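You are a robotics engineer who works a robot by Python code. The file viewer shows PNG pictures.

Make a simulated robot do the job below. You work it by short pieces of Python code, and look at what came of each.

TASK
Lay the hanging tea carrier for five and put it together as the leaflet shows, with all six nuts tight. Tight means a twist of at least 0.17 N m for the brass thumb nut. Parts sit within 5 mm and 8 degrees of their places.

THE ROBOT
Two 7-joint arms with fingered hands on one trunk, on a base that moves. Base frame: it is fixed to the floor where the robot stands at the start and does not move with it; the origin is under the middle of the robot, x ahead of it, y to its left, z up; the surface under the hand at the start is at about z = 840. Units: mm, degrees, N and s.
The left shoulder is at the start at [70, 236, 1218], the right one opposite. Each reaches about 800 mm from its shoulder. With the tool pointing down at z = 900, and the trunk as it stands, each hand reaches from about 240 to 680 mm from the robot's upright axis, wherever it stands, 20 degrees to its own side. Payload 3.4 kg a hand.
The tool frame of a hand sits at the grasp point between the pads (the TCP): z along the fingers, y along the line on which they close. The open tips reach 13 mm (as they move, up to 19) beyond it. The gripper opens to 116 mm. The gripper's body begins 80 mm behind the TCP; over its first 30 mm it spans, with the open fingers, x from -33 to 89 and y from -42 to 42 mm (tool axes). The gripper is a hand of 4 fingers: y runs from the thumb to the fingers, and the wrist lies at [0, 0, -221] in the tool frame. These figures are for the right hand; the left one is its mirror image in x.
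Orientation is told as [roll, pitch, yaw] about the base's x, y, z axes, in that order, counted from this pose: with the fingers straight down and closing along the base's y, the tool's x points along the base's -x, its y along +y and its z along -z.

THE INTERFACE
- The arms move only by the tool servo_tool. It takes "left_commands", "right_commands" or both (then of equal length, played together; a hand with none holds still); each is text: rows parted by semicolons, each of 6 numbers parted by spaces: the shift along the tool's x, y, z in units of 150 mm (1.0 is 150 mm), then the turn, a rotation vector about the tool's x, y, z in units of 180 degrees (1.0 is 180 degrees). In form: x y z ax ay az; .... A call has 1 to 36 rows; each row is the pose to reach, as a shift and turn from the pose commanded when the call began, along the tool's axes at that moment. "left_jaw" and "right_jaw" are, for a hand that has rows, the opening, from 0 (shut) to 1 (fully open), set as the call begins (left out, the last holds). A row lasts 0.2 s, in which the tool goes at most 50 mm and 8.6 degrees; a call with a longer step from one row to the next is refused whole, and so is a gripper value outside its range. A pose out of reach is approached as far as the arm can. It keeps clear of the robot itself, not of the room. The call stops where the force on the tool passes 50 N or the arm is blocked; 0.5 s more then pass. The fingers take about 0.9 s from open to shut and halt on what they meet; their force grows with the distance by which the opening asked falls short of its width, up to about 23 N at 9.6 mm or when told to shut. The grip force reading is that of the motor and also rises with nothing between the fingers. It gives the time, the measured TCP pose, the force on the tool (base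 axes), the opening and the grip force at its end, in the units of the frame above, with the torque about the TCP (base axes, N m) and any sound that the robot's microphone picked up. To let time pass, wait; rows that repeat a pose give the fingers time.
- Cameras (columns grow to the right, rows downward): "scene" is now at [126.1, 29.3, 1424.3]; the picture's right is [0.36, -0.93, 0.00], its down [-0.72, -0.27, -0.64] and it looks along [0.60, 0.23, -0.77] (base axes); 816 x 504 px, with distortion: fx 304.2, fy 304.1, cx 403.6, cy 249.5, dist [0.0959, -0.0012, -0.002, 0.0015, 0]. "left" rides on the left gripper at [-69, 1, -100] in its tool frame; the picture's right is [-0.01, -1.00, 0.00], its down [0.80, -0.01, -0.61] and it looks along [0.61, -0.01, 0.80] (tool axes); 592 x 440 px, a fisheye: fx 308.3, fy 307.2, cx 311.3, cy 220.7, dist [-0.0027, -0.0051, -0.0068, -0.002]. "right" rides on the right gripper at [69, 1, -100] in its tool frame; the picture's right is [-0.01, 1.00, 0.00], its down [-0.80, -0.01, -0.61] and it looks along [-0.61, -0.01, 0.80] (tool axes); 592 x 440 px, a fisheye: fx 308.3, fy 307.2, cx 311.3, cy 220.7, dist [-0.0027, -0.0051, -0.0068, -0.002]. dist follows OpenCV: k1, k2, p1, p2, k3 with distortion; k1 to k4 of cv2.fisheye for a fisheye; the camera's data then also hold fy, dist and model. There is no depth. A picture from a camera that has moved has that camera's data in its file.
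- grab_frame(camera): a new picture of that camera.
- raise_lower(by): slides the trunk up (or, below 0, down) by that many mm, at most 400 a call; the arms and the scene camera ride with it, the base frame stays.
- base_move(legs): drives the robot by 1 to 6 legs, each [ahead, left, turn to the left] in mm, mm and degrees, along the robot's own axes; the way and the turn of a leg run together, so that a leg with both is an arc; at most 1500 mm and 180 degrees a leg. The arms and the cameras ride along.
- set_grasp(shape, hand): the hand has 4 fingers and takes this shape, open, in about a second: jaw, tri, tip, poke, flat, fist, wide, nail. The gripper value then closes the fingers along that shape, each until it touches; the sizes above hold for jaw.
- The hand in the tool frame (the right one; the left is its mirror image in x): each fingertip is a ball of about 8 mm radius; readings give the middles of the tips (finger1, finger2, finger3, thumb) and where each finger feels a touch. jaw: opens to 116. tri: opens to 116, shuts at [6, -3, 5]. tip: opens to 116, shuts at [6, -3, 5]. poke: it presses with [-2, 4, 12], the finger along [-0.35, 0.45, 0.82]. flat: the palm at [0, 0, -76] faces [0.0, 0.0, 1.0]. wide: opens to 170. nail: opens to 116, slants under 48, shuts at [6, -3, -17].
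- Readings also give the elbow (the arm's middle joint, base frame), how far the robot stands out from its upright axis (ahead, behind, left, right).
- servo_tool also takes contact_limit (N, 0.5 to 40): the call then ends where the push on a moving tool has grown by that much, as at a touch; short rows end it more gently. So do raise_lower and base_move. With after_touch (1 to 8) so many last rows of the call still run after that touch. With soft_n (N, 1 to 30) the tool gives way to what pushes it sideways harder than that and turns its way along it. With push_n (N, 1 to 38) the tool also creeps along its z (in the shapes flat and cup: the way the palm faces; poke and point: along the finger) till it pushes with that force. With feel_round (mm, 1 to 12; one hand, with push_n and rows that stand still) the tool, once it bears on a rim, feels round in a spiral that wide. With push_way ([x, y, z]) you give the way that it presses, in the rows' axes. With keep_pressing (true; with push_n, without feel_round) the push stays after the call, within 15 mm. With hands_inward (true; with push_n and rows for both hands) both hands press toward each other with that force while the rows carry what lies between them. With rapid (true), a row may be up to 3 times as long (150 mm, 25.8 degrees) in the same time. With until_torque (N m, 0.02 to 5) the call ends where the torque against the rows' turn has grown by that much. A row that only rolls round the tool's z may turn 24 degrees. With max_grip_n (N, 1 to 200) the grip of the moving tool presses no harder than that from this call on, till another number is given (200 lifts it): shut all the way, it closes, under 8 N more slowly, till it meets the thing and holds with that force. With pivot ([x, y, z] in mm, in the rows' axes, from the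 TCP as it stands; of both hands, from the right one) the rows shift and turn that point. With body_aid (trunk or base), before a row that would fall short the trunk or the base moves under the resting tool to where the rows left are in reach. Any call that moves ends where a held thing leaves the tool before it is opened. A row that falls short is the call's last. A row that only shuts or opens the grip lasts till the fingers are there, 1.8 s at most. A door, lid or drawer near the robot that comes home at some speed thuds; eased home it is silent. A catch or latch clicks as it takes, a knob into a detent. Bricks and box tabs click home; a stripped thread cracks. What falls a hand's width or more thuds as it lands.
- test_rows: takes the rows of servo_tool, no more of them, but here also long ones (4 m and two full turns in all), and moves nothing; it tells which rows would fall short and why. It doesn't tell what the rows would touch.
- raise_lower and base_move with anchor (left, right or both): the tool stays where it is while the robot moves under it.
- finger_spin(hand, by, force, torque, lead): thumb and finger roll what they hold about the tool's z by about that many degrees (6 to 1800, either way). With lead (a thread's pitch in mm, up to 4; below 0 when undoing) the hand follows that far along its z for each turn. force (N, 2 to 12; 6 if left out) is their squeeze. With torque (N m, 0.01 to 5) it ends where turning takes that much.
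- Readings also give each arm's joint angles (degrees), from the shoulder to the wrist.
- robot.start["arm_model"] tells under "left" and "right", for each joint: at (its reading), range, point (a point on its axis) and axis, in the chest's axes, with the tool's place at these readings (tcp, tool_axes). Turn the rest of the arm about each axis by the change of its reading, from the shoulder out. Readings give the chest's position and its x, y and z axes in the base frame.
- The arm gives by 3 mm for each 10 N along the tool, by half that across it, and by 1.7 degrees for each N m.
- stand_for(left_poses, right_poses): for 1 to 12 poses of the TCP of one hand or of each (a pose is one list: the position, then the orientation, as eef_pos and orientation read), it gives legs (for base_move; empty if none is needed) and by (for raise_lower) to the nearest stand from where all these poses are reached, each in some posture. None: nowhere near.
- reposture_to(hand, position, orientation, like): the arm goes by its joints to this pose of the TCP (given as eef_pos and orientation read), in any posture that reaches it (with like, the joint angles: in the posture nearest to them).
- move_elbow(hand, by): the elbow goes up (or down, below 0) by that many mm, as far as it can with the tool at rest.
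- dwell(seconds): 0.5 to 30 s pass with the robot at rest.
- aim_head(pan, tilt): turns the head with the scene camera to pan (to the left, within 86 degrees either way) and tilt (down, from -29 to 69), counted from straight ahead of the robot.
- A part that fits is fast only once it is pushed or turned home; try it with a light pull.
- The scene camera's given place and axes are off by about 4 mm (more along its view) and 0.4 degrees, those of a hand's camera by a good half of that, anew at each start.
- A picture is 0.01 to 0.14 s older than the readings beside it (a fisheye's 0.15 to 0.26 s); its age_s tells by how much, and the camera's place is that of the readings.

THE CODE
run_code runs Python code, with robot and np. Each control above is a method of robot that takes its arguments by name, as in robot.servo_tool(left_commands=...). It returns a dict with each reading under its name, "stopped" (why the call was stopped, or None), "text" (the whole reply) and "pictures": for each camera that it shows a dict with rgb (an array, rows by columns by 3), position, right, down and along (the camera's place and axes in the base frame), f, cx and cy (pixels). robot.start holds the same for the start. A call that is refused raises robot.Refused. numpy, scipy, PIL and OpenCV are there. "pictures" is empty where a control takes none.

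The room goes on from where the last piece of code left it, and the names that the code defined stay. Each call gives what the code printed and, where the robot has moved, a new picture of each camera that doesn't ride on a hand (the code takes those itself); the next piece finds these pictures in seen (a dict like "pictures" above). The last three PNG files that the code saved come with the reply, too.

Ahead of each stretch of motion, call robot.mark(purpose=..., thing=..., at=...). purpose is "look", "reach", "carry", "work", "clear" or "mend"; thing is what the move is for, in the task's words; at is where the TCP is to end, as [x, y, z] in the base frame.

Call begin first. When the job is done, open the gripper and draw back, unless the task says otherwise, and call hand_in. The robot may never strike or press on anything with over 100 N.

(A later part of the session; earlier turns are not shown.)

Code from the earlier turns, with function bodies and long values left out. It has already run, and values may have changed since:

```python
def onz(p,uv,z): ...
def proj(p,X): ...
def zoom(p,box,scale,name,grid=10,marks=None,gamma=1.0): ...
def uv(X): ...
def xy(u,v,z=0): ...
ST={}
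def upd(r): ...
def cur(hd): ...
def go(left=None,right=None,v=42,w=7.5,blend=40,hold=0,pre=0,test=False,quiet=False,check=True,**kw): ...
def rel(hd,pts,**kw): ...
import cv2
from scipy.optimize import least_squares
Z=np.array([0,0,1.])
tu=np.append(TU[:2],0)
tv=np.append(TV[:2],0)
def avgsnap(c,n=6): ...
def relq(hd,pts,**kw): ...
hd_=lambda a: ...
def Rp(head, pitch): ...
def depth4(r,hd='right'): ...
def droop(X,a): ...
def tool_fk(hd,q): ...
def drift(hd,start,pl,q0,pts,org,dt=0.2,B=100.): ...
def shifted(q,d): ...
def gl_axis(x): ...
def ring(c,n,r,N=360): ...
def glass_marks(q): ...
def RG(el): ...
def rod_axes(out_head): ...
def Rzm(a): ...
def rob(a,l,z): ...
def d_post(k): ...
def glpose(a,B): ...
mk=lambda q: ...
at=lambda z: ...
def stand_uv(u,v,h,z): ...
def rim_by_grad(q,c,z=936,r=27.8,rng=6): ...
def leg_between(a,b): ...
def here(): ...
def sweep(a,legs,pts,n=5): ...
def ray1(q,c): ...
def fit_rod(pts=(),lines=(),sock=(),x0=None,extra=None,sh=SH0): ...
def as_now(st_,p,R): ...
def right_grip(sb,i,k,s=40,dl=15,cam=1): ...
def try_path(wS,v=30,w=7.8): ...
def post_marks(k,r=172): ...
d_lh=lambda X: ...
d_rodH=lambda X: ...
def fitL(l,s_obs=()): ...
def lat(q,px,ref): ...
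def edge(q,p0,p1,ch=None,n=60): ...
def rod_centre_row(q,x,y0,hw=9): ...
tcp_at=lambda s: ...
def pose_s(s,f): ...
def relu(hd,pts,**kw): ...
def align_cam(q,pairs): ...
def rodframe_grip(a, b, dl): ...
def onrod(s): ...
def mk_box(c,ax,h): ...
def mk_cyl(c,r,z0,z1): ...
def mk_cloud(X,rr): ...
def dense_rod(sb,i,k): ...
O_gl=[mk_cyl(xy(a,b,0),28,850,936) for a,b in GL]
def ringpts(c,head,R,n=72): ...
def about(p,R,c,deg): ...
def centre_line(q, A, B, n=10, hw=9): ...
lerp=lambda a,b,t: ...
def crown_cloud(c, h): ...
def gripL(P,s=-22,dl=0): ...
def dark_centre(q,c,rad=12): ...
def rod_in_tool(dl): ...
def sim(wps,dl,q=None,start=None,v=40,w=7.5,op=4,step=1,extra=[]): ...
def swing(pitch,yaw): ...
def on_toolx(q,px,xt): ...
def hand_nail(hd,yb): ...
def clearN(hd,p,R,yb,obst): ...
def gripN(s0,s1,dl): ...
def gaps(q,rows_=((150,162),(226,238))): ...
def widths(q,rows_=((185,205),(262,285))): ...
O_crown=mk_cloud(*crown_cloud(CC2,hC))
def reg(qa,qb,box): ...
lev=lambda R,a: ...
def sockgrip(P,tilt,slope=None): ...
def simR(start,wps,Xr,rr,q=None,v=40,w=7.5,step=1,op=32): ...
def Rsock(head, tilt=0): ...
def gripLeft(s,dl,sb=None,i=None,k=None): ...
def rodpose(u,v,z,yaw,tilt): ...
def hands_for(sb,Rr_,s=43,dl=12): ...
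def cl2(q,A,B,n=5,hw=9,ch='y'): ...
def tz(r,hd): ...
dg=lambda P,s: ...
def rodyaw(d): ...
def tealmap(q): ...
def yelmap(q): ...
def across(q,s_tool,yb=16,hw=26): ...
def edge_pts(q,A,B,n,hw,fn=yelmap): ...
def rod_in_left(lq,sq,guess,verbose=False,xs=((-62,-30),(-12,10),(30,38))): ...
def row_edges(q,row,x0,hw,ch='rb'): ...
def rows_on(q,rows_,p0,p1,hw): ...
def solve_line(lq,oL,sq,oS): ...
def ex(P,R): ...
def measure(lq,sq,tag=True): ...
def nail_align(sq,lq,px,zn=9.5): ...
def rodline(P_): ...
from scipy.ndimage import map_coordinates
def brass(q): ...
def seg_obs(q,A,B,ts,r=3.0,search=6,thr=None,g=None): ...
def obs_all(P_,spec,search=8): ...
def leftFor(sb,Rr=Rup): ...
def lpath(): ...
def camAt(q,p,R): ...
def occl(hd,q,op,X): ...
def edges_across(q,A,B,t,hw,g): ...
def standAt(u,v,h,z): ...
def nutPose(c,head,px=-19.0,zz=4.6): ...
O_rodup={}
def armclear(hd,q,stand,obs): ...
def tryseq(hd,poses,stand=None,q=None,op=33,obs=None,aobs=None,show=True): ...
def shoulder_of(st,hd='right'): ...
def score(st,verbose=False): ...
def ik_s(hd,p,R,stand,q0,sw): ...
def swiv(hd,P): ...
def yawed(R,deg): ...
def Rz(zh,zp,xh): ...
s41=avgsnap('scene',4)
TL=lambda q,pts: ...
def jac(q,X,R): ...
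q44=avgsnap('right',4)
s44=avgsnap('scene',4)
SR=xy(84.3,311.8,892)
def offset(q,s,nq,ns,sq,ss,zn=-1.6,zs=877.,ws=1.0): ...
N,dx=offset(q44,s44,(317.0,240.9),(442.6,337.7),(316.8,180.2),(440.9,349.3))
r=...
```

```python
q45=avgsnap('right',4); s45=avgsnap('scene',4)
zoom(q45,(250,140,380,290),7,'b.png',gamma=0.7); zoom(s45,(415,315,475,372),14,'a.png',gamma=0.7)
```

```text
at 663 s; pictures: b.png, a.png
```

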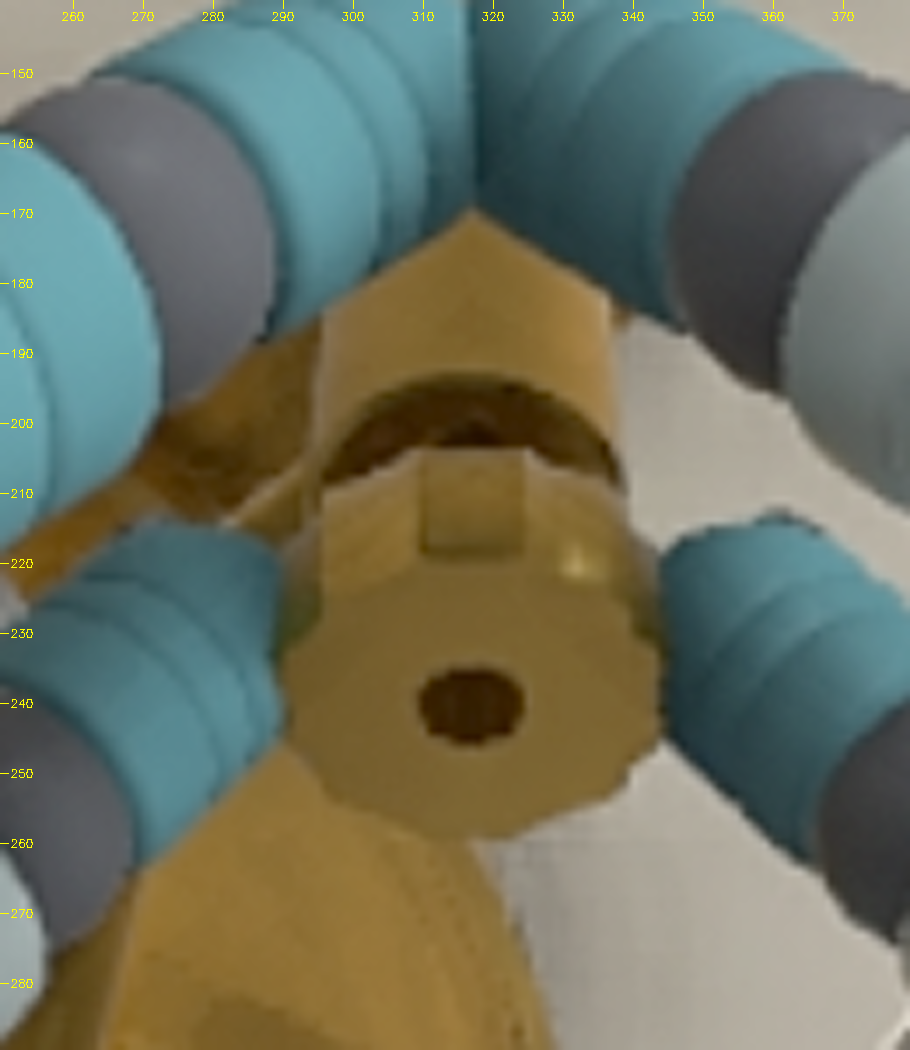

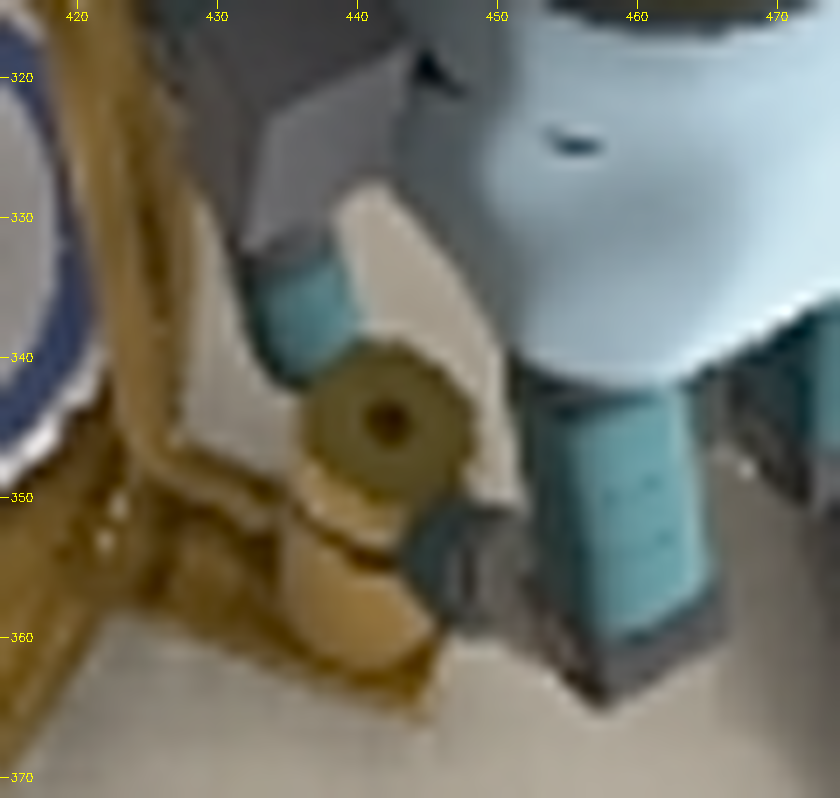

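```python
def turn(deg,piv,step=14,dz=0,pre=0,hold=0,hd='right',**kw):
    n=int(np.ceil(abs(deg)/step))+1; k=np.arange(n)+0.5; v=np.minimum(1,np.minimum(k,n-k)/1.0); f=np.cumsum(v)/v.sum()
    f=np.r_[np.zeros(pre),f,np.ones(hold)]
    s='; '.join('0 0 %.5f 0 0 %.5f'%(dz*a/150,deg*a/180) for a in f)
    r=robot.servo_tool(**{hd+'_commands':s},pivot=[float(piv[0]),float(piv[1]),0.0],**kw); upd(r); return r
def tnut(r,piv,hd='right'):
    p,R=cur(hd); c=R@np.array([piv[0],piv[1],0])/1000; return float((np.array(r[hd+'_wrist_torque'])-np.cross(c,r[hd+'_ft_force']))[2])
def rep(r,piv,hd='right'):
    p,R=cur(hd); c=p+R@np.array([piv[0],piv[1],4.6]); F=R.T@np.array(r[hd+'_ft_force'])
    ex=[l for l in r['text'].split('\n') if not l.startswith(('time','left_','right_','trunk','robot x','stands','chest','head','left joints','right joints'))]
    print('t',r['time'],'piv',np.round(uv(c),1),'head',round(float(np.degrees(np.arctan2(R[:,0]@tv,R[:,0]@tu)))%360,1),'Ftool',np.round(F,1),'Tn %.2f'%tnut(r,piv,hd),'gf',r[hd+'_finger_force'],'touch',r.get(hd+'_touch'),'q',np.round(r[hd+'_joint angles']).astype(int).tolist(),ex)
piv=(-18.7,1.2)
robot.mark(purpose='work',thing='thumb nut on the right post',at=[float(v) for v in cur('right')[0]])
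r=turn(100,piv,step=12.5,pre=2,push_n=3,max_grip_n=12,right_jaw=0.0,until_torque=0.2); rep(r,piv); print(r['text'])
```

```text
Traceback (most recent call last):
  File "code397", line 14, in <module>
    r=turn(100,piv,step=12.5,pre=2,push_n=3,max_grip_n=12,right_jaw=0.0,until_torque=0.2); rep(r,piv); print(r['text'])
  File "code397", line 5, in turn
    r=robot.servo_tool(**{hd+'_commands':s},pivot=[float(piv[0]),float(piv[1]),0.0],**kw); upd(r); return r
Refused: row 4 steps farther than a row can; nothing moved
at 663 s; pictures: scene
```

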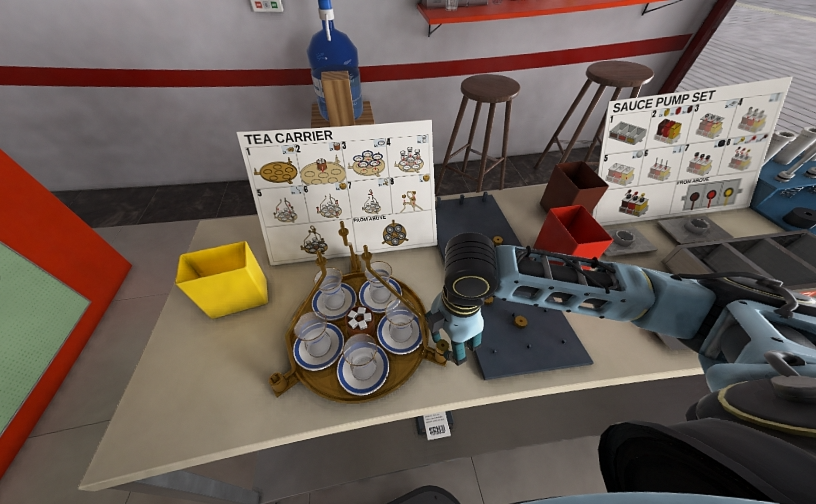

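```python
q46=avgsnap('right',4); s46=avgsnap('scene',4)
zoom(q46,(250,140,380,290),7,'b.png',gamma=0.7); zoom(s46,(415,315,475,372),14,'a.png',gamma=0.7)
```

```text
at 663 s; pictures: b.png, a.png
```

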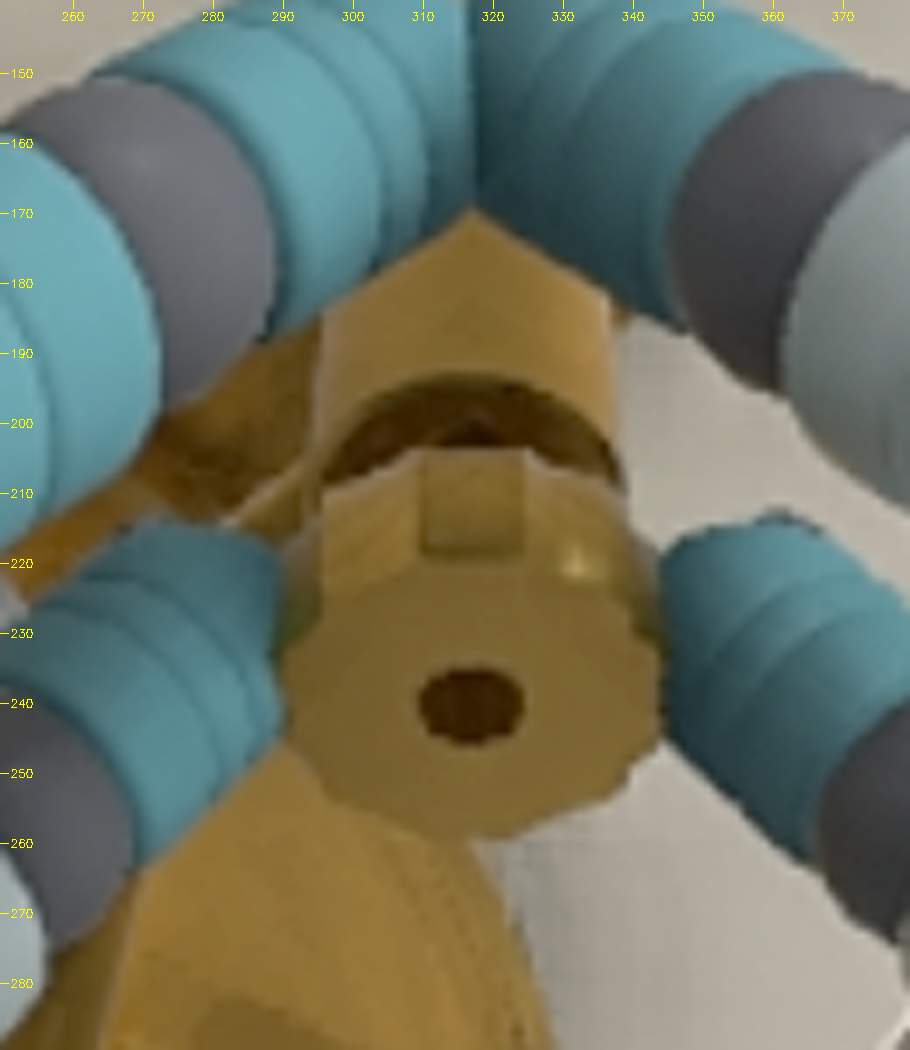

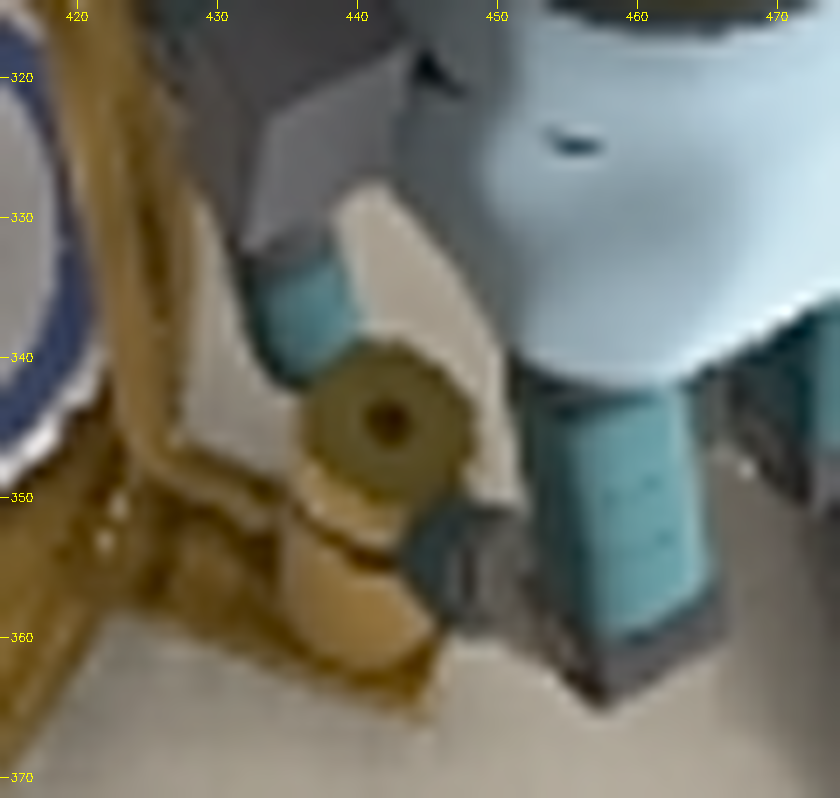

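```python
r=turn(100,piv,step=8.4,pre=1,push_n=3,max_grip_n=12,right_jaw=0.0,until_torque=0.2); rep(r,piv); print(r['text'])
```

```text
t 666.2 piv [ 83.8 311.7 890.2] head 189.6 Ftool [-1.1 -2.9 -1.8] Tn 0.04 gf 12.2 touch [None, [-18.9, 12.7, 3.9], [-17.8, -12.3, 4.1], None] q [20, 49, -43, 136, 52, -106, -27] []
time: 666.2
left_eef_pos: [349.8, 885.5, 1168.7]
left_orientation: [83.5, -46.4, -106.0]
left_ft_force: [0.5, 0.4, -0.1]
left_wrist_torque: [0.02, 0.01, 0.0]
left_grip_width: 28.3
left_finger_force: 0.0
left_shape: jaw
left_fingertips: [[-19.0, 22.4, 4.8], [19.3, 22.1, 5.1], [19.4, -22.4, 5.1], [-18.8, -21.8, 3.8]]
left_joint angles: [-33.6, 58.4, 42.8, 122.1, 126.7, -37.1, -6.9]
left_elbow: [-140.4, 885.5, 1107.4]
right_eef_pos: [350.2, 361.0, 894.7]
right_orientation: [0.3, -0.3, 17.8]
right_ft_force: [1.9, -2.4, 1.8]
right_wrist_torque: [-0.07, -0.05, -0.01]
right_grip_width: 4.8
right_finger_force: 12.2
right_shape: tip
right_fingertips: [[19.3, 5.5, 3.4], [-19.0, 17.1, 3.0], [-19.4, -16.3, 4.4], [17.3, -3.2, 4.4]]
right_touch: [-, [-18.9, 12.7, 3.9], [-17.8, -12.3, 4.1], -]
right_joint angles: [20.1, 49.3, -42.7, 135.7, 51.6, -105.8, -26.7]
right_elbow: [279.8, 69.6, 1048.9]
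right joints allow a turn about the tool's z of: [210.0, -150.0]
trunk travel left (down, up): [-730.0, 210.0]
robot x, y, heading: [-6.5, 422.7, 18.9]
stands out: [518.0, 263.0, 545.0, 504.0]
chest position: [-5.0, 427.8, 1223.4]
chest axes: [[0.9467, 0.3221, -0.0015], [-0.3221, 0.9467, -0.0004], [0.0013, 0.0009, 1.0]]
head pan, tilt: [-20.0, 48.0]
at 666 s; pictures: scene
```

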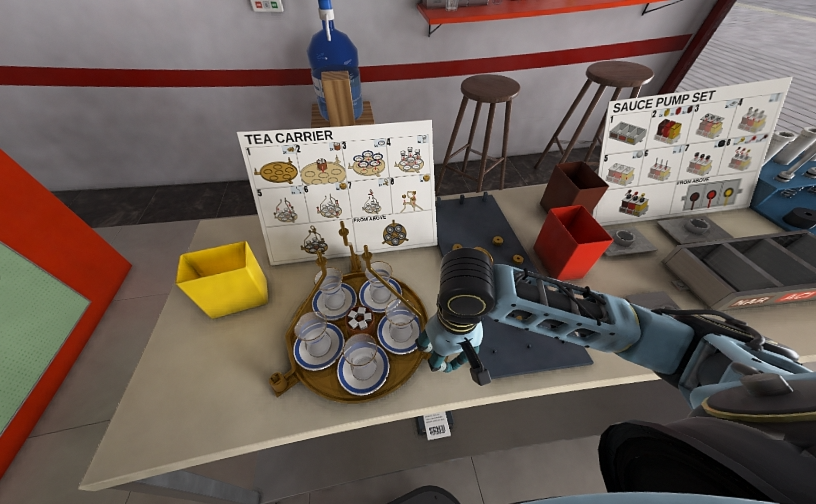

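```python
q46=avgsnap('right',4); s46=avgsnap('scene',4)
zoom(q46,(250,140,380,290),7,'b.png',gamma=0.7); zoom(s46,(395,315,475,382),12,'a.png',gamma=0.7)
```

```text
at 666 s; pictures: b.png, a.png
```

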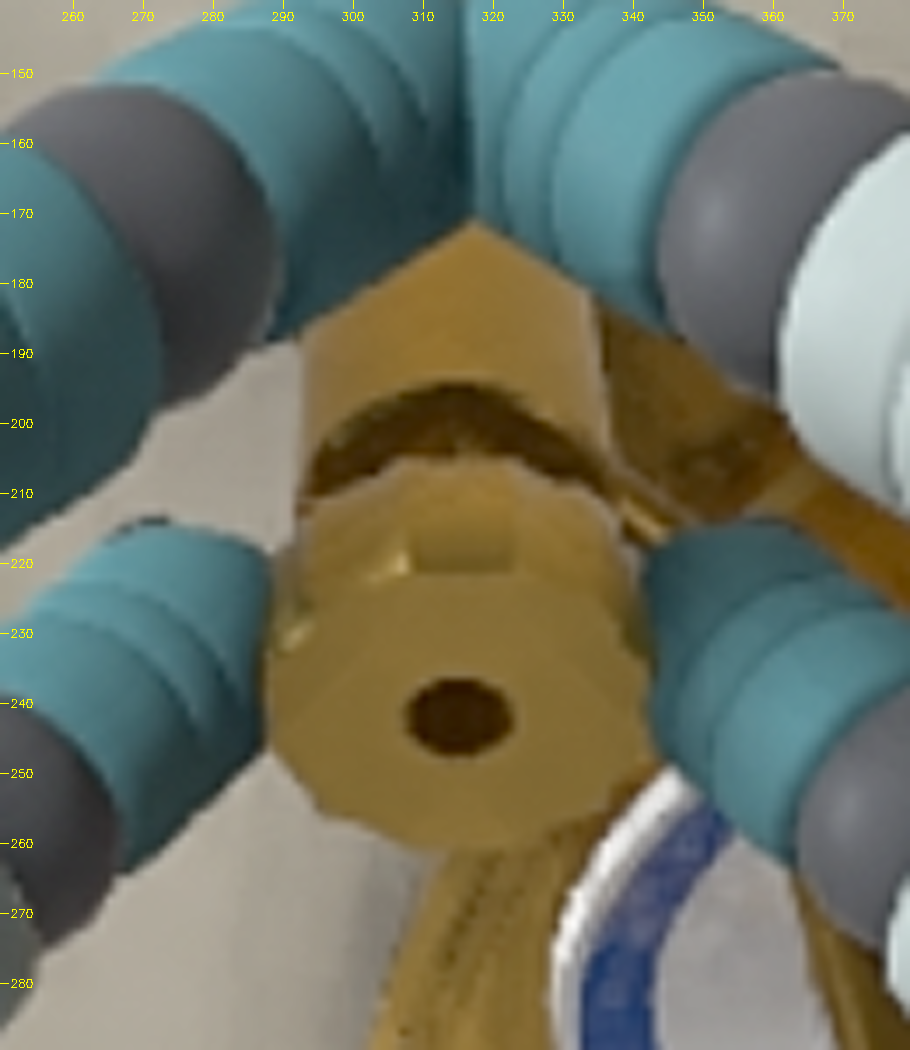

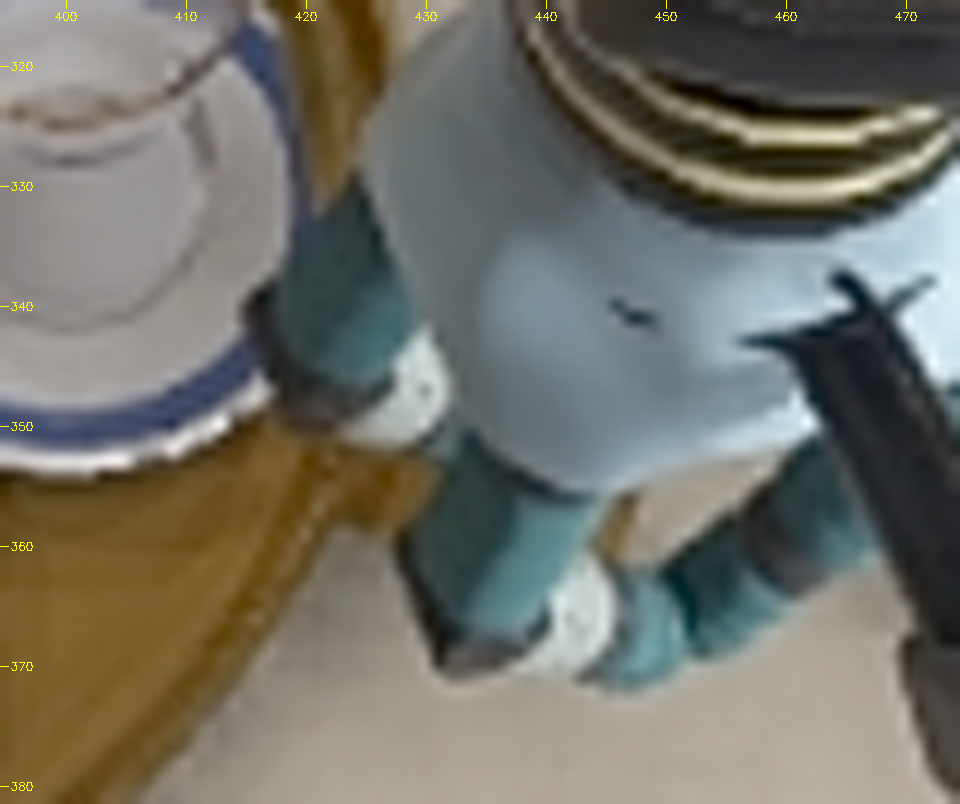

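```python
r=turn(-103,piv,step=18,pre=1,rapid=True,right_jaw=0.29); rep(r,piv)
q47=avgsnap('right',4); s47=avgsnap('scene',4)
zoom(q47,(250,140,380,290),7,'b.png',gamma=0.7); zoom(s47,(415,315,475,372),14,'a.png',gamma=0.7)
```

```text
t 669.1 piv [ 82.6 312.5 888. ] head 292.8 Ftool [ 0.4 -1.   0.1] Tn 0.01 gf 0.1 touch None q [37, 58, -57, 132, 61, -95, -128] []
at 669 s; pictures: scene, b.png, a.png
```

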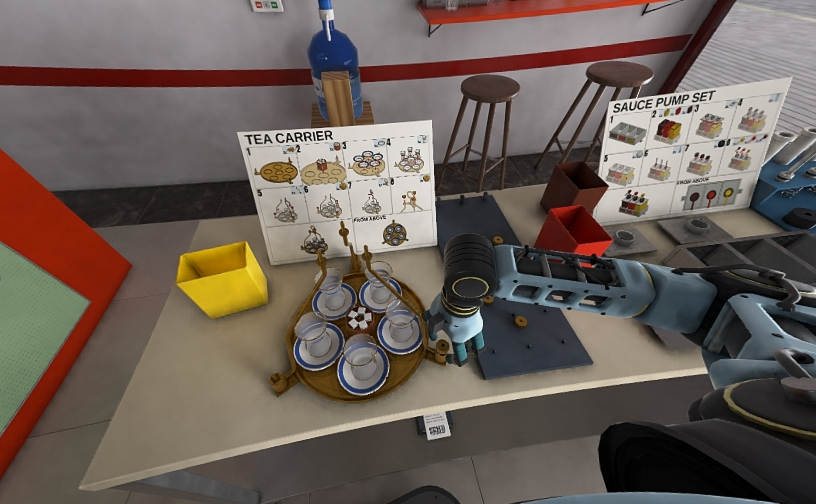

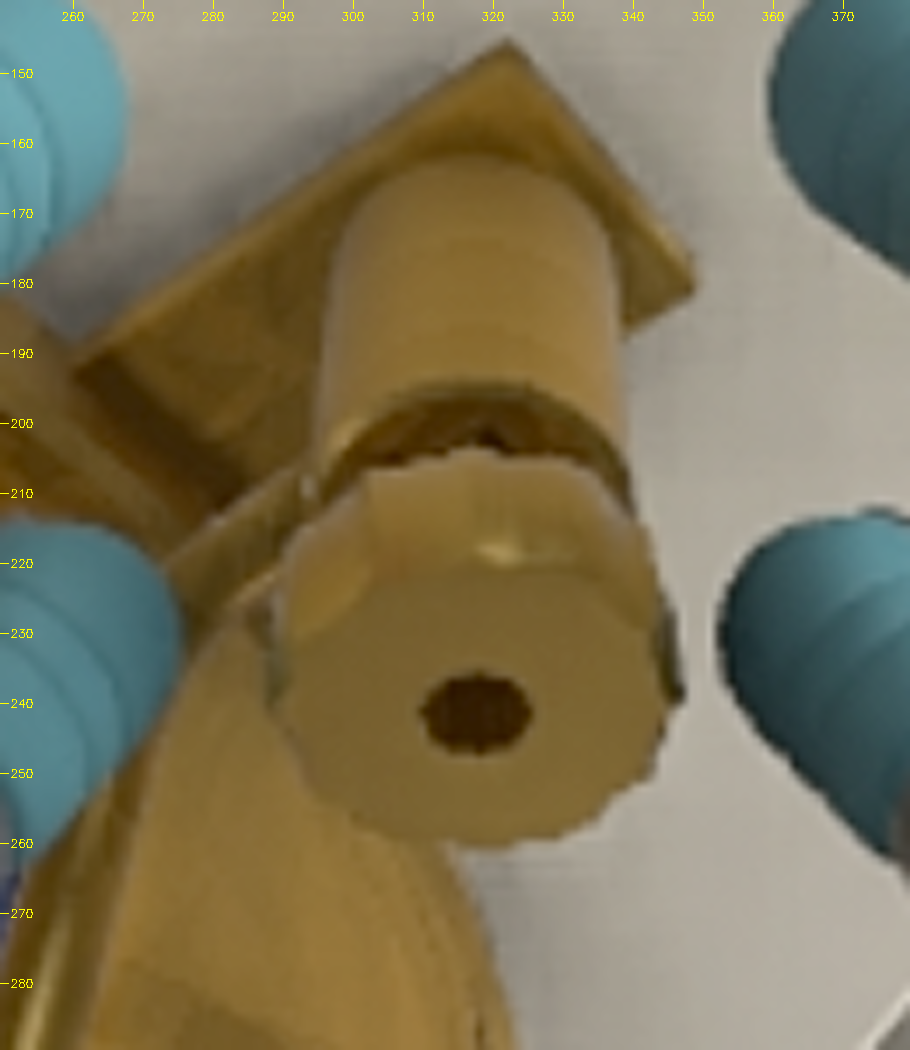

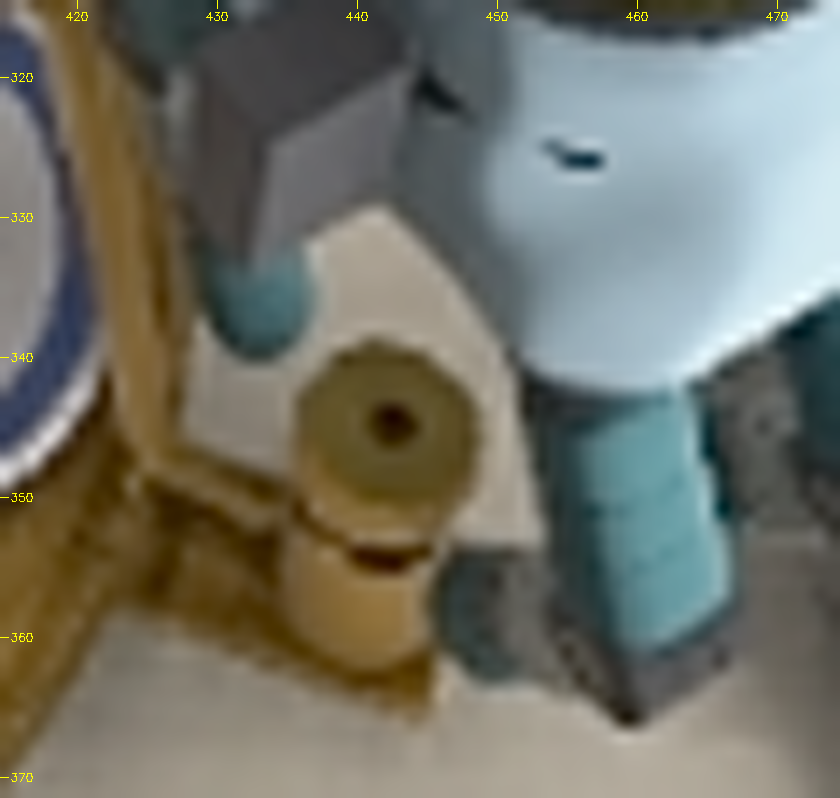

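```python
def blob(q,c,rad=11):
    im=np.asarray(q['rgb']).astype(float)[...,:2].sum(2); 
    for _ in range(3):
        x0,y0=int(round(c[0])),int(round(c[1])); W=im[y0-rad:y0+rad+1,x0-rad:x0+rad+1]; yy,xx=np.mgrid[-rad:rad+1,-rad:rad+1]; rr=np.hypot(xx,yy*1.15); m=rr<=rad
        hi=np.median(W[m&(rr>rad-1.5)]); lo=np.percentile(W[m],15); w=np.clip(((hi+lo)/2-W)/((hi-lo)*0.5)+0.5,0,1)*m
        c=np.array([x0+(w*xx).sum()/w.sum(),y0+(w*yy).sum()/w.sum()])
    return c
def vedge(q,col,r0,r1,sign=-1,hw=3):
    im=np.asarray(q['rgb']).astype(float)[...,:2].sum(2); s=np.arange(r0,r1,0.05)
    v=np.mean([map_coordinates(im,[s,np.full_like(s,col+e)],order=3) for e in range(-hw,hw+1)],0); d=np.gradient(v)*sign; return s[np.argmax(d)]
def tool_ray(q,c): p,R=q['tcp']; return R.T@(np.array(q['position'])-p),R.T@ray1(q,c)
def gauge(q,c=(316,241),rows_=(186,202),zs=None,x=-19.0):
    h_=blob(q,c); e=vedge(q,h_[0],*rows_)
    o,d=tool_ray(q,h_); zn=(o+d*(x-o[0])/d[0]); o,d=tool_ray(q,(h_[0],e)); ze=(o+d*(x+10.5-o[0])/d[0])
    return np.round(h_,2),round(e,2),'nut y,z',np.round(zn[1:],2),'height',round(ze[2]-zn[2],2)
for q in(q45,q46,q47): print(*gauge(q))
```

```text
[316.8 240.3] 192.65 nut y,z [ 2.1 -1.4] height 21.76
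[315.1 242. ] 194.05 nut y,z [ 1.3 -2.5] height 21.64
[317.6 241.5] 194.05 nut y,z [ 2.4 -2.2] height 21.32
at 669 s; pictures: none, as the robot has not moved
```

```python
for i in range(2):
    r=turn(105,piv,step=8.4,pre=3,dz=1.0,max_grip_n=11,right_jaw=0.0,until_torque=0.2); rep(r,piv)
    if r['stopped']: break
    r=turn(-105,piv,step=18,pre=1,dz=-1.0,rapid=True,right_jaw=0.29); rep(r,piv)
    q48=avgsnap('right',4); print(*gauge(q48))
zoom(q48,(250,140,380,290),7,'b.png',gamma=0.7)
```

```text
t 674.7 piv [ 84.8 311.9 888.7] head 187.6 Ftool [-4.7 -0.1  0.4] Tn 0.03 gf 10.7 touch [None, [-17.9, 11.9, 5.6], [-19.4, -10.7, 4.9], None] q [23, 52, -47, 136, 53, -103, -23] []
t 678.4 piv [ 82.9 311.8 889.7] head 292.6 Ftool [-0.7  0.3 -0. ] Tn -0.05 gf 0.0 touch None q [38, 58, -58, 131, 61, -94, -128] []
[319.  240.8] 194.15 nut y,z [ 3.1 -1.7] height 20.72
t 683.9 piv [ 83.7 311.1 888.2] head 187.7 Ftool [-2.9 -0.9 -0.4] Tn 0.01 gf 10.7 touch [None, [-18.0, 11.7, 3.9], [-18.8, -10.4, 4.7], None] q [24, 52, -48, 135, 54, -103, -23] []
t 687.5 piv [ 82.8 310.2 888.2] head 292.8 Ftool [ 0.7 -0.2  0.2] Tn -0.01 gf 0.0 touch None q [38, 59, -59, 132, 61, -94, -128] []
[317.8 242.2] 195.45 nut y,z [ 2.5 -2.7] height 20.55
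at 688 s; pictures: scene, b.png
```

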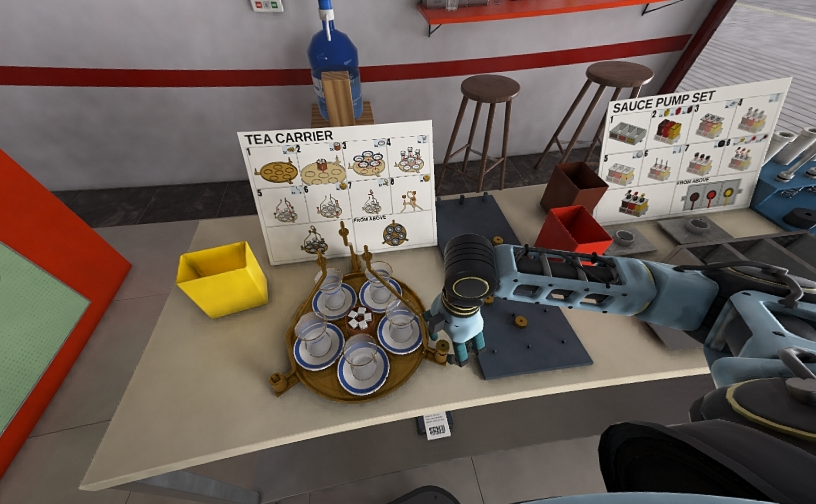

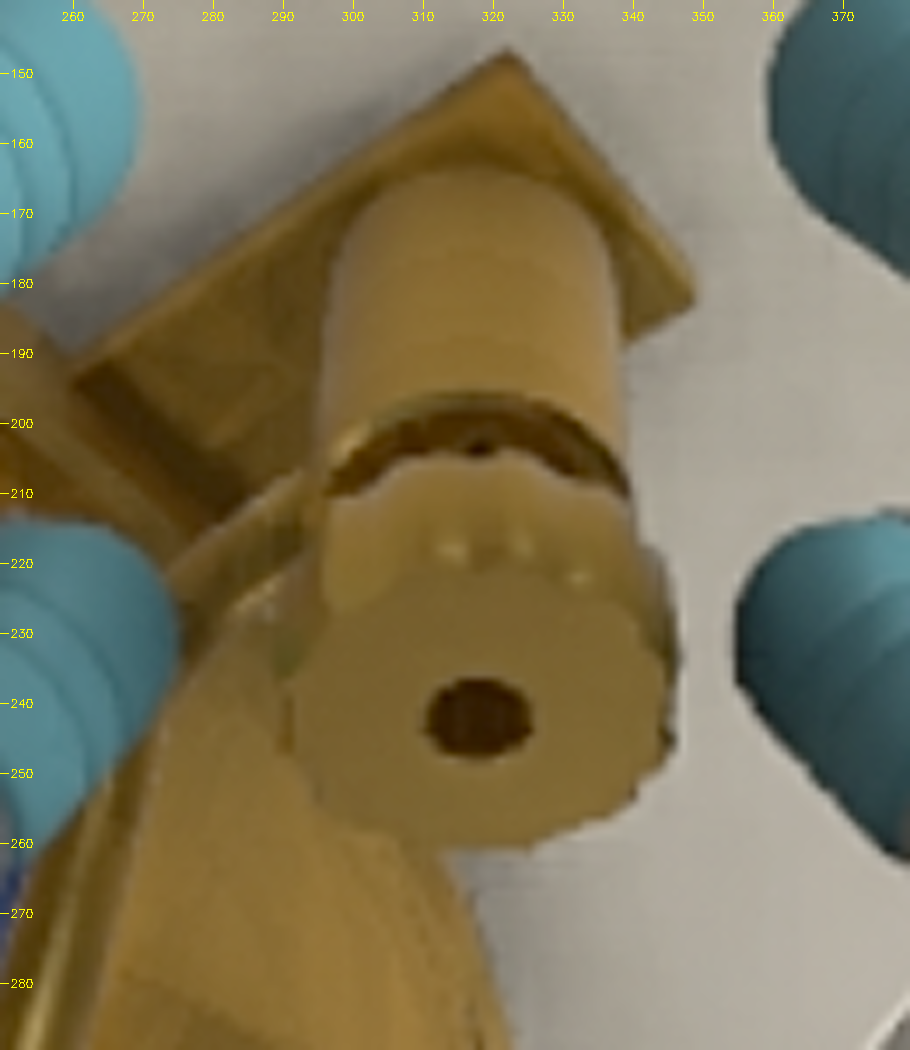

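```python
def shift_between(a,b,box,up=8):
    x0,y0,x1,y1=box; f=lambda q,m:cv2.resize(np.asarray(q['rgb']).astype(np.float32)[y0-m:y1+m,x0-m:x1+m].mean(2),None,fx=up,fy=up,interpolation=cv2.INTER_CUBIC)
    M=cv2.matchTemplate(f(b,5),f(a,0),cv2.TM_CCOEFF_NORMED); _,mx,_,loc=cv2.minMaxLoc(M); return np.round(np.array(loc)/up-5,2),round(mx,2)
s48=avgsnap('scene',4)
BOX={'left post':(268,370,300,398),'far post':(342,252,368,285),'near rim':(335,385,395,403),'yellow':(175,280,270,320),'leaf':(260,150,420,200),'table corner':(70,470,110,498)}
for k,b in BOX.items(): print(k,*shift_between(s41,s48,b))
pR,RR=cur('right'); axR=pR+RR@np.array([-19.0,1.5,0]); axR[2]=895.5; print(np.round(uv(axR),1),np.round(uv(N+dx),1))
Rd=Rp(240,0); tipc=np.array([-19,24.0,12.6])
orb=[(axR+8*(np.cos(a)*Rd[:,0]+np.sin(a)*Rd[:,1])-Rd@tipc,Rd) for a in np.radians([90,180,270,0])]
q=tryseq('right',orb,None,None,33,obs=[O_rodup['right'],O_gl[1],O_crown],aobs=[O_rodup['right']])
```

```text
left post [0.1 0. ] 0.99
far post [0.1 0. ] 0.98
near rim [0.2 0. ] 0.99
yellow [ 0.  -0.1] 1.0
leaf [ 0.1 -0.1] 0.96
table corner [-0.1  0.1] 0.98
[ 82.4 310.4 895.5] [ 82.6 311.3 876.6]
[ 87. 286. 908.] [ 34  59 -51 133  62 -98 -77] 0.0 hand [21, 57, 129] arm [103] elb [ -23.    3. 1099.]
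[ 98. 289. 908.] [ 35  57 -52 131  62 -99 -78] 0.0 hand [18, 48, 123] arm [97] elb [ -18.    9. 1096.]
[101. 278. 908.] [ 34  60 -51 131  63 -97 -79] 0.0 hand [26, 55, 115] arm [106] elb [ -24.    1. 1103.]
[ 90. 275. 908.] [ 33  61 -50 133  63 -97 -78] 0.0 hand [30, 64, 122] arm [112] elb [ -29.   -5. 1107.]
at 688 s; pictures: none, as the robot has not moved
```

```python
axR=xy(82.7,311.0,895.5)
p1,R1=about(pR,RR,axR,-25); d0=(axR+8*Rd[:,1]-Rd@tipc+2.0*Z,Rd)
wps=[(np.r_[p1[:2],d0[0][2]+1],R1),d0]
r=go(right=wps,v=20,w=8.2,blend=8)
q49=avgsnap('right',3); zoom(q49,(230,130,400,290),6,'b.png',gamma=0.7,marks=proj(q49,[axR]))
```

```text
right pos [373.7, 343.2, 910.4] rpy [0.0, -0.1, 68.3] F [0.3, -0.1, -0.8] T [-0.02, 0.0, -0.01] w 33.5 gf 0.1 q [34, 60, -51, 134, 63, -98, -76]
  t 689.7 chest z 1223.4 []
at 690 s; pictures: scene, b.png
```

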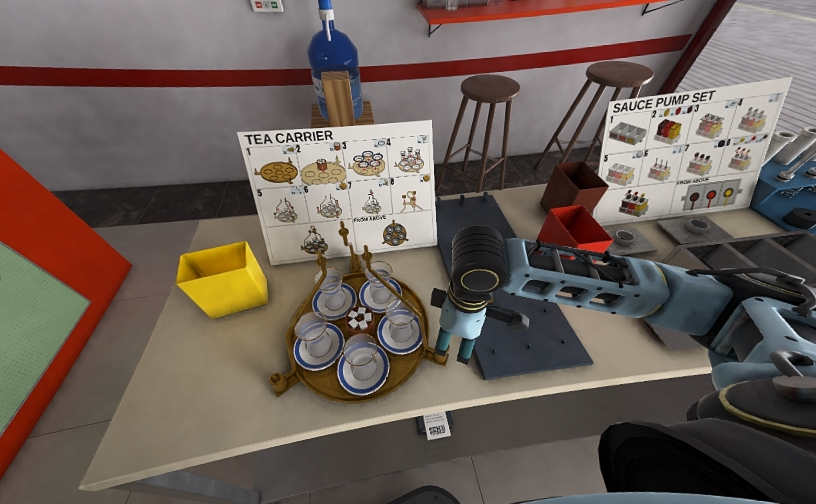

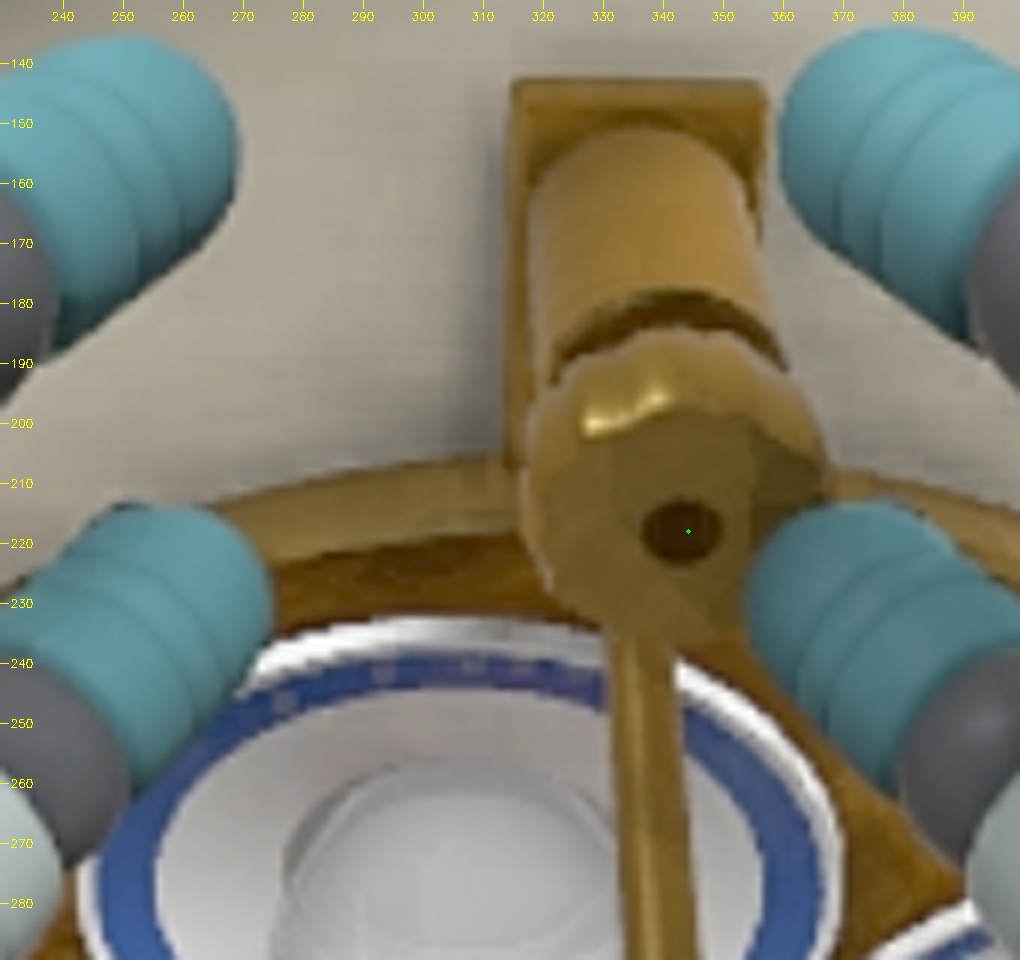

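```python
def dial(c,turns,r=8.5,phi0=90,push=4.5,per=12,pre=2,dz=1.5,hd='right',**kw):
    """c: where the orbit's centre lies, as a shift of the tool (x,y)"""
    n=int(round(turns*per)); ph=np.radians(phi0+360*turns*np.r_[np.zeros(pre),np.arange(1,n+1)/n])
    return relq(hd,[(c[0]+r*np.cos(a),c[1]+r*np.sin(a),dz) for a in ph],push_n=push,**kw)
r=dial((0,-11.9),2); rep(r,(-19,24)); print(r['right_fingertips'])
q50=avgsnap('right',3); zoom(q50,(230,130,400,290),6,'b.png',gamma=0.7)
```

```text
t 695.4 piv [ 78.9 313.4 901.5] head 240.1 Ftool [ 0.1 -1.2 -0.6] Tn 0.05 gf 0.1 touch None q [34, 60, -52, 134, 62, -97, -77] []
[[19.2, 25.1, 5.1], [-18.7, 25.1, 5.4], [-19.8, -24.9, 5.2], [17.9, -24.0, 4.2]]
at 695 s; pictures: scene, b.png
```

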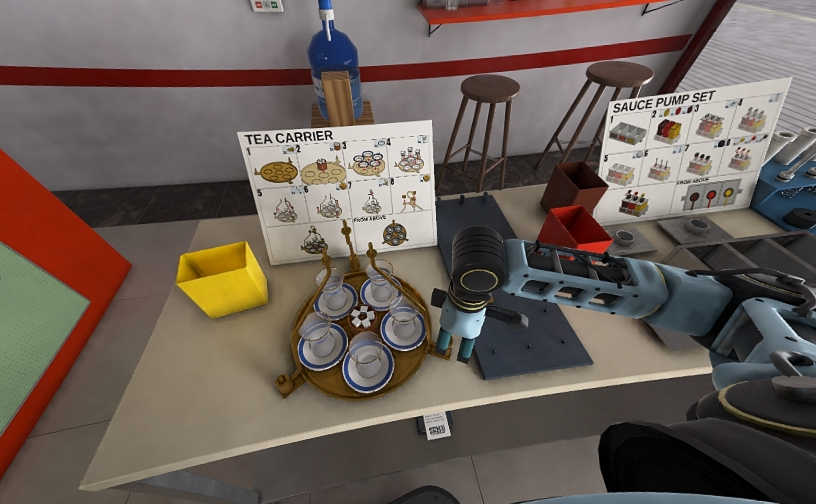

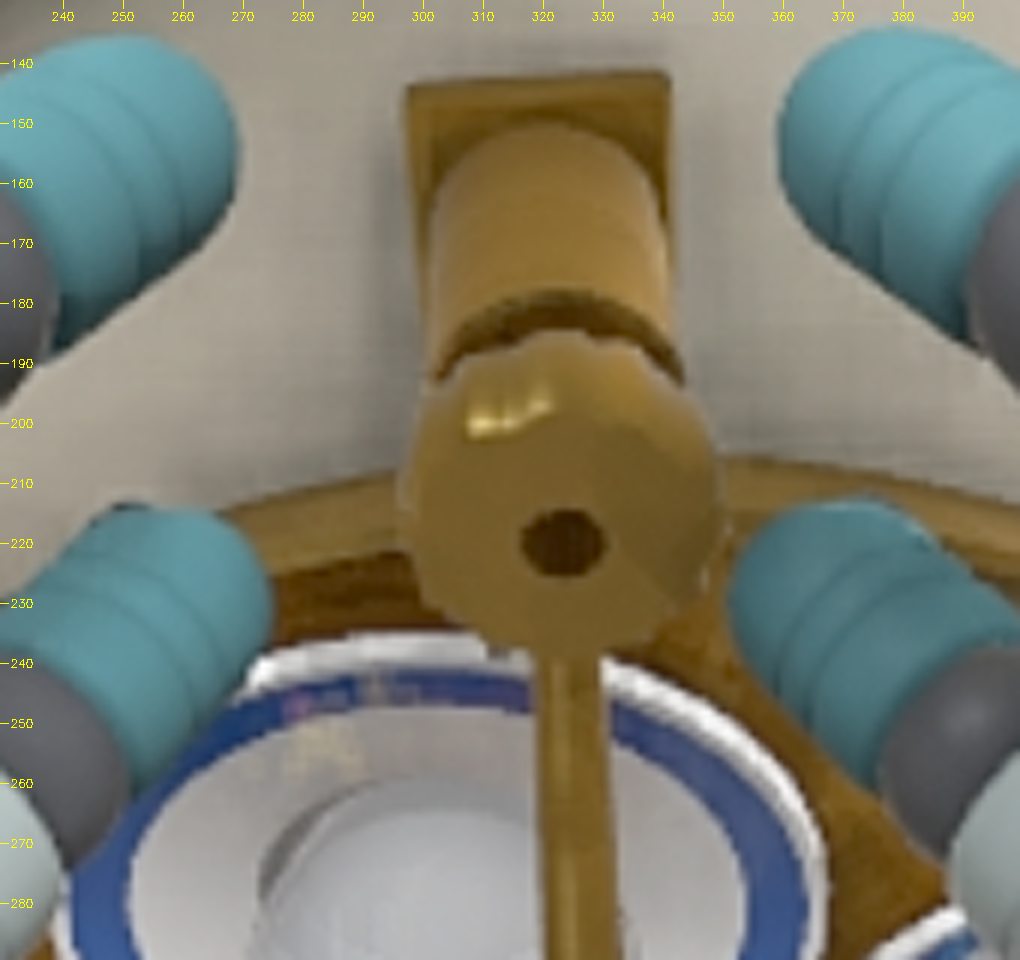

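```python
s50=avgsnap('scene',6)
def shift_between(a,b,box,up=8,m=9):
    x0,y0,x1,y1=box; f=lambda q,m:cv2.resize(np.asarray(q['rgb']).astype(np.float32)[y0-m:y1+m,x0-m:x1+m].mean(2),None,fx=up,fy=up,interpolation=cv2.INTER_CUBIC)
    M=cv2.matchTemplate(f(b,m),f(a,0),cv2.TM_CCOEFF_NORMED); _,mx,_,loc=cv2.minMaxLoc(M); return np.round(np.array(loc)/up-m,2),round(mx,2)
for k,b in {'left post':(268,372,292,398),'far post':(346,252,364,278),'sugar':(346,306,374,332),'yellow':BOX['yellow'],'leaf':BOX['leaf']}.items():
    d,mx=shift_between(s48,s50,b); c=np.array([(b[0]+b[2])/2,(b[1]+b[3])/2]); print(k,d,mx,np.round(uv(onz(s50,c+d,870))-uv(onz(s48,c,870)),1))
print(gauge(q49,(343,218),(170,184)),gauge(q50,(323,220),(170,184)))
zoom(s48,(260,210,470,410),5,'a.png',gamma=0.8,grid=20); zoom(s50,(260,210,470,410),5,'b.png',gamma=0.8,grid=20); print(ST['text'][-900:])
```

```text
left post [6.  1.5] 0.96 [ -4.5 -10.3   0. ]
far post [-0.6 -0.2] 0.93 [0.9 1.4 0. ]
sugar [ 2.8 -1.4] 0.93 [ 2.2 -5.7  0. ]
yellow [0. 0.] 1.0 [-0.1 -0.1  0. ]
leaf [0. 0.] 1.0 [-0.2 -0.   0. ]
(array([343.3, 218.3]), np.float64(177.75), 'nut y,z', array([14.8, 14.1]), 'height', np.float64(20.2)) (array([323.5, 220.1]), np.float64(177.65), 'nut y,z', array([ 5.5, 12.8]), 'height', np.float64(21.63))
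9.4, -22.4, 5.1], [-18.8, -21.8, 3.8]]
left_joint angles: [-33.6, 58.4, 42.8, 122.1, 126.7, -37.1, -7.0]
left_elbow: [-144.2, 888.7, 1107.3]
right_eef_pos: [377.8, 342.3, 906.0]
right_orientation: [0.1, -0.1, 68.3]
right_ft_force: [1.1, -0.6, 0.6]
right_wrist_torque: [0.01, 0.0, 0.03]
right_grip_width: 33.1
right_finger_force: 0.1
right_shape: tip
right_fingertips: [[19.2, 25.1, 5.1], [-18.7, 25.1, 5.4], [-19.8, -24.9, 5.2], [17.9, -24.0, 4.2]]
right_joint angles: [33.5, 59.8, -51.5, 133.5, 62.5, -97.1, -76.9]
right_elbow: [303.0, 44.3, 1101.9]
right joints allow a turn about the tool's z of: [260.0, -100.0]
trunk travel left (down, up): [-730.0, 210.0]
robot x, y, heading: [-6.5, 422.6, 18.9]
stands out: [518.0, 263.0, 545.0, 531.0]
chest position: [-4.7, 427.5, 1223.3]
chest axes: [[0.9467, 0.322, -0.0016], [-0.322, 0.9467, -0.0007], [0.0013, 0.0012, 1.0]]
head pan, tilt: [-20.0, 48.0]
at 695 s; pictures: a.png, b.png
```

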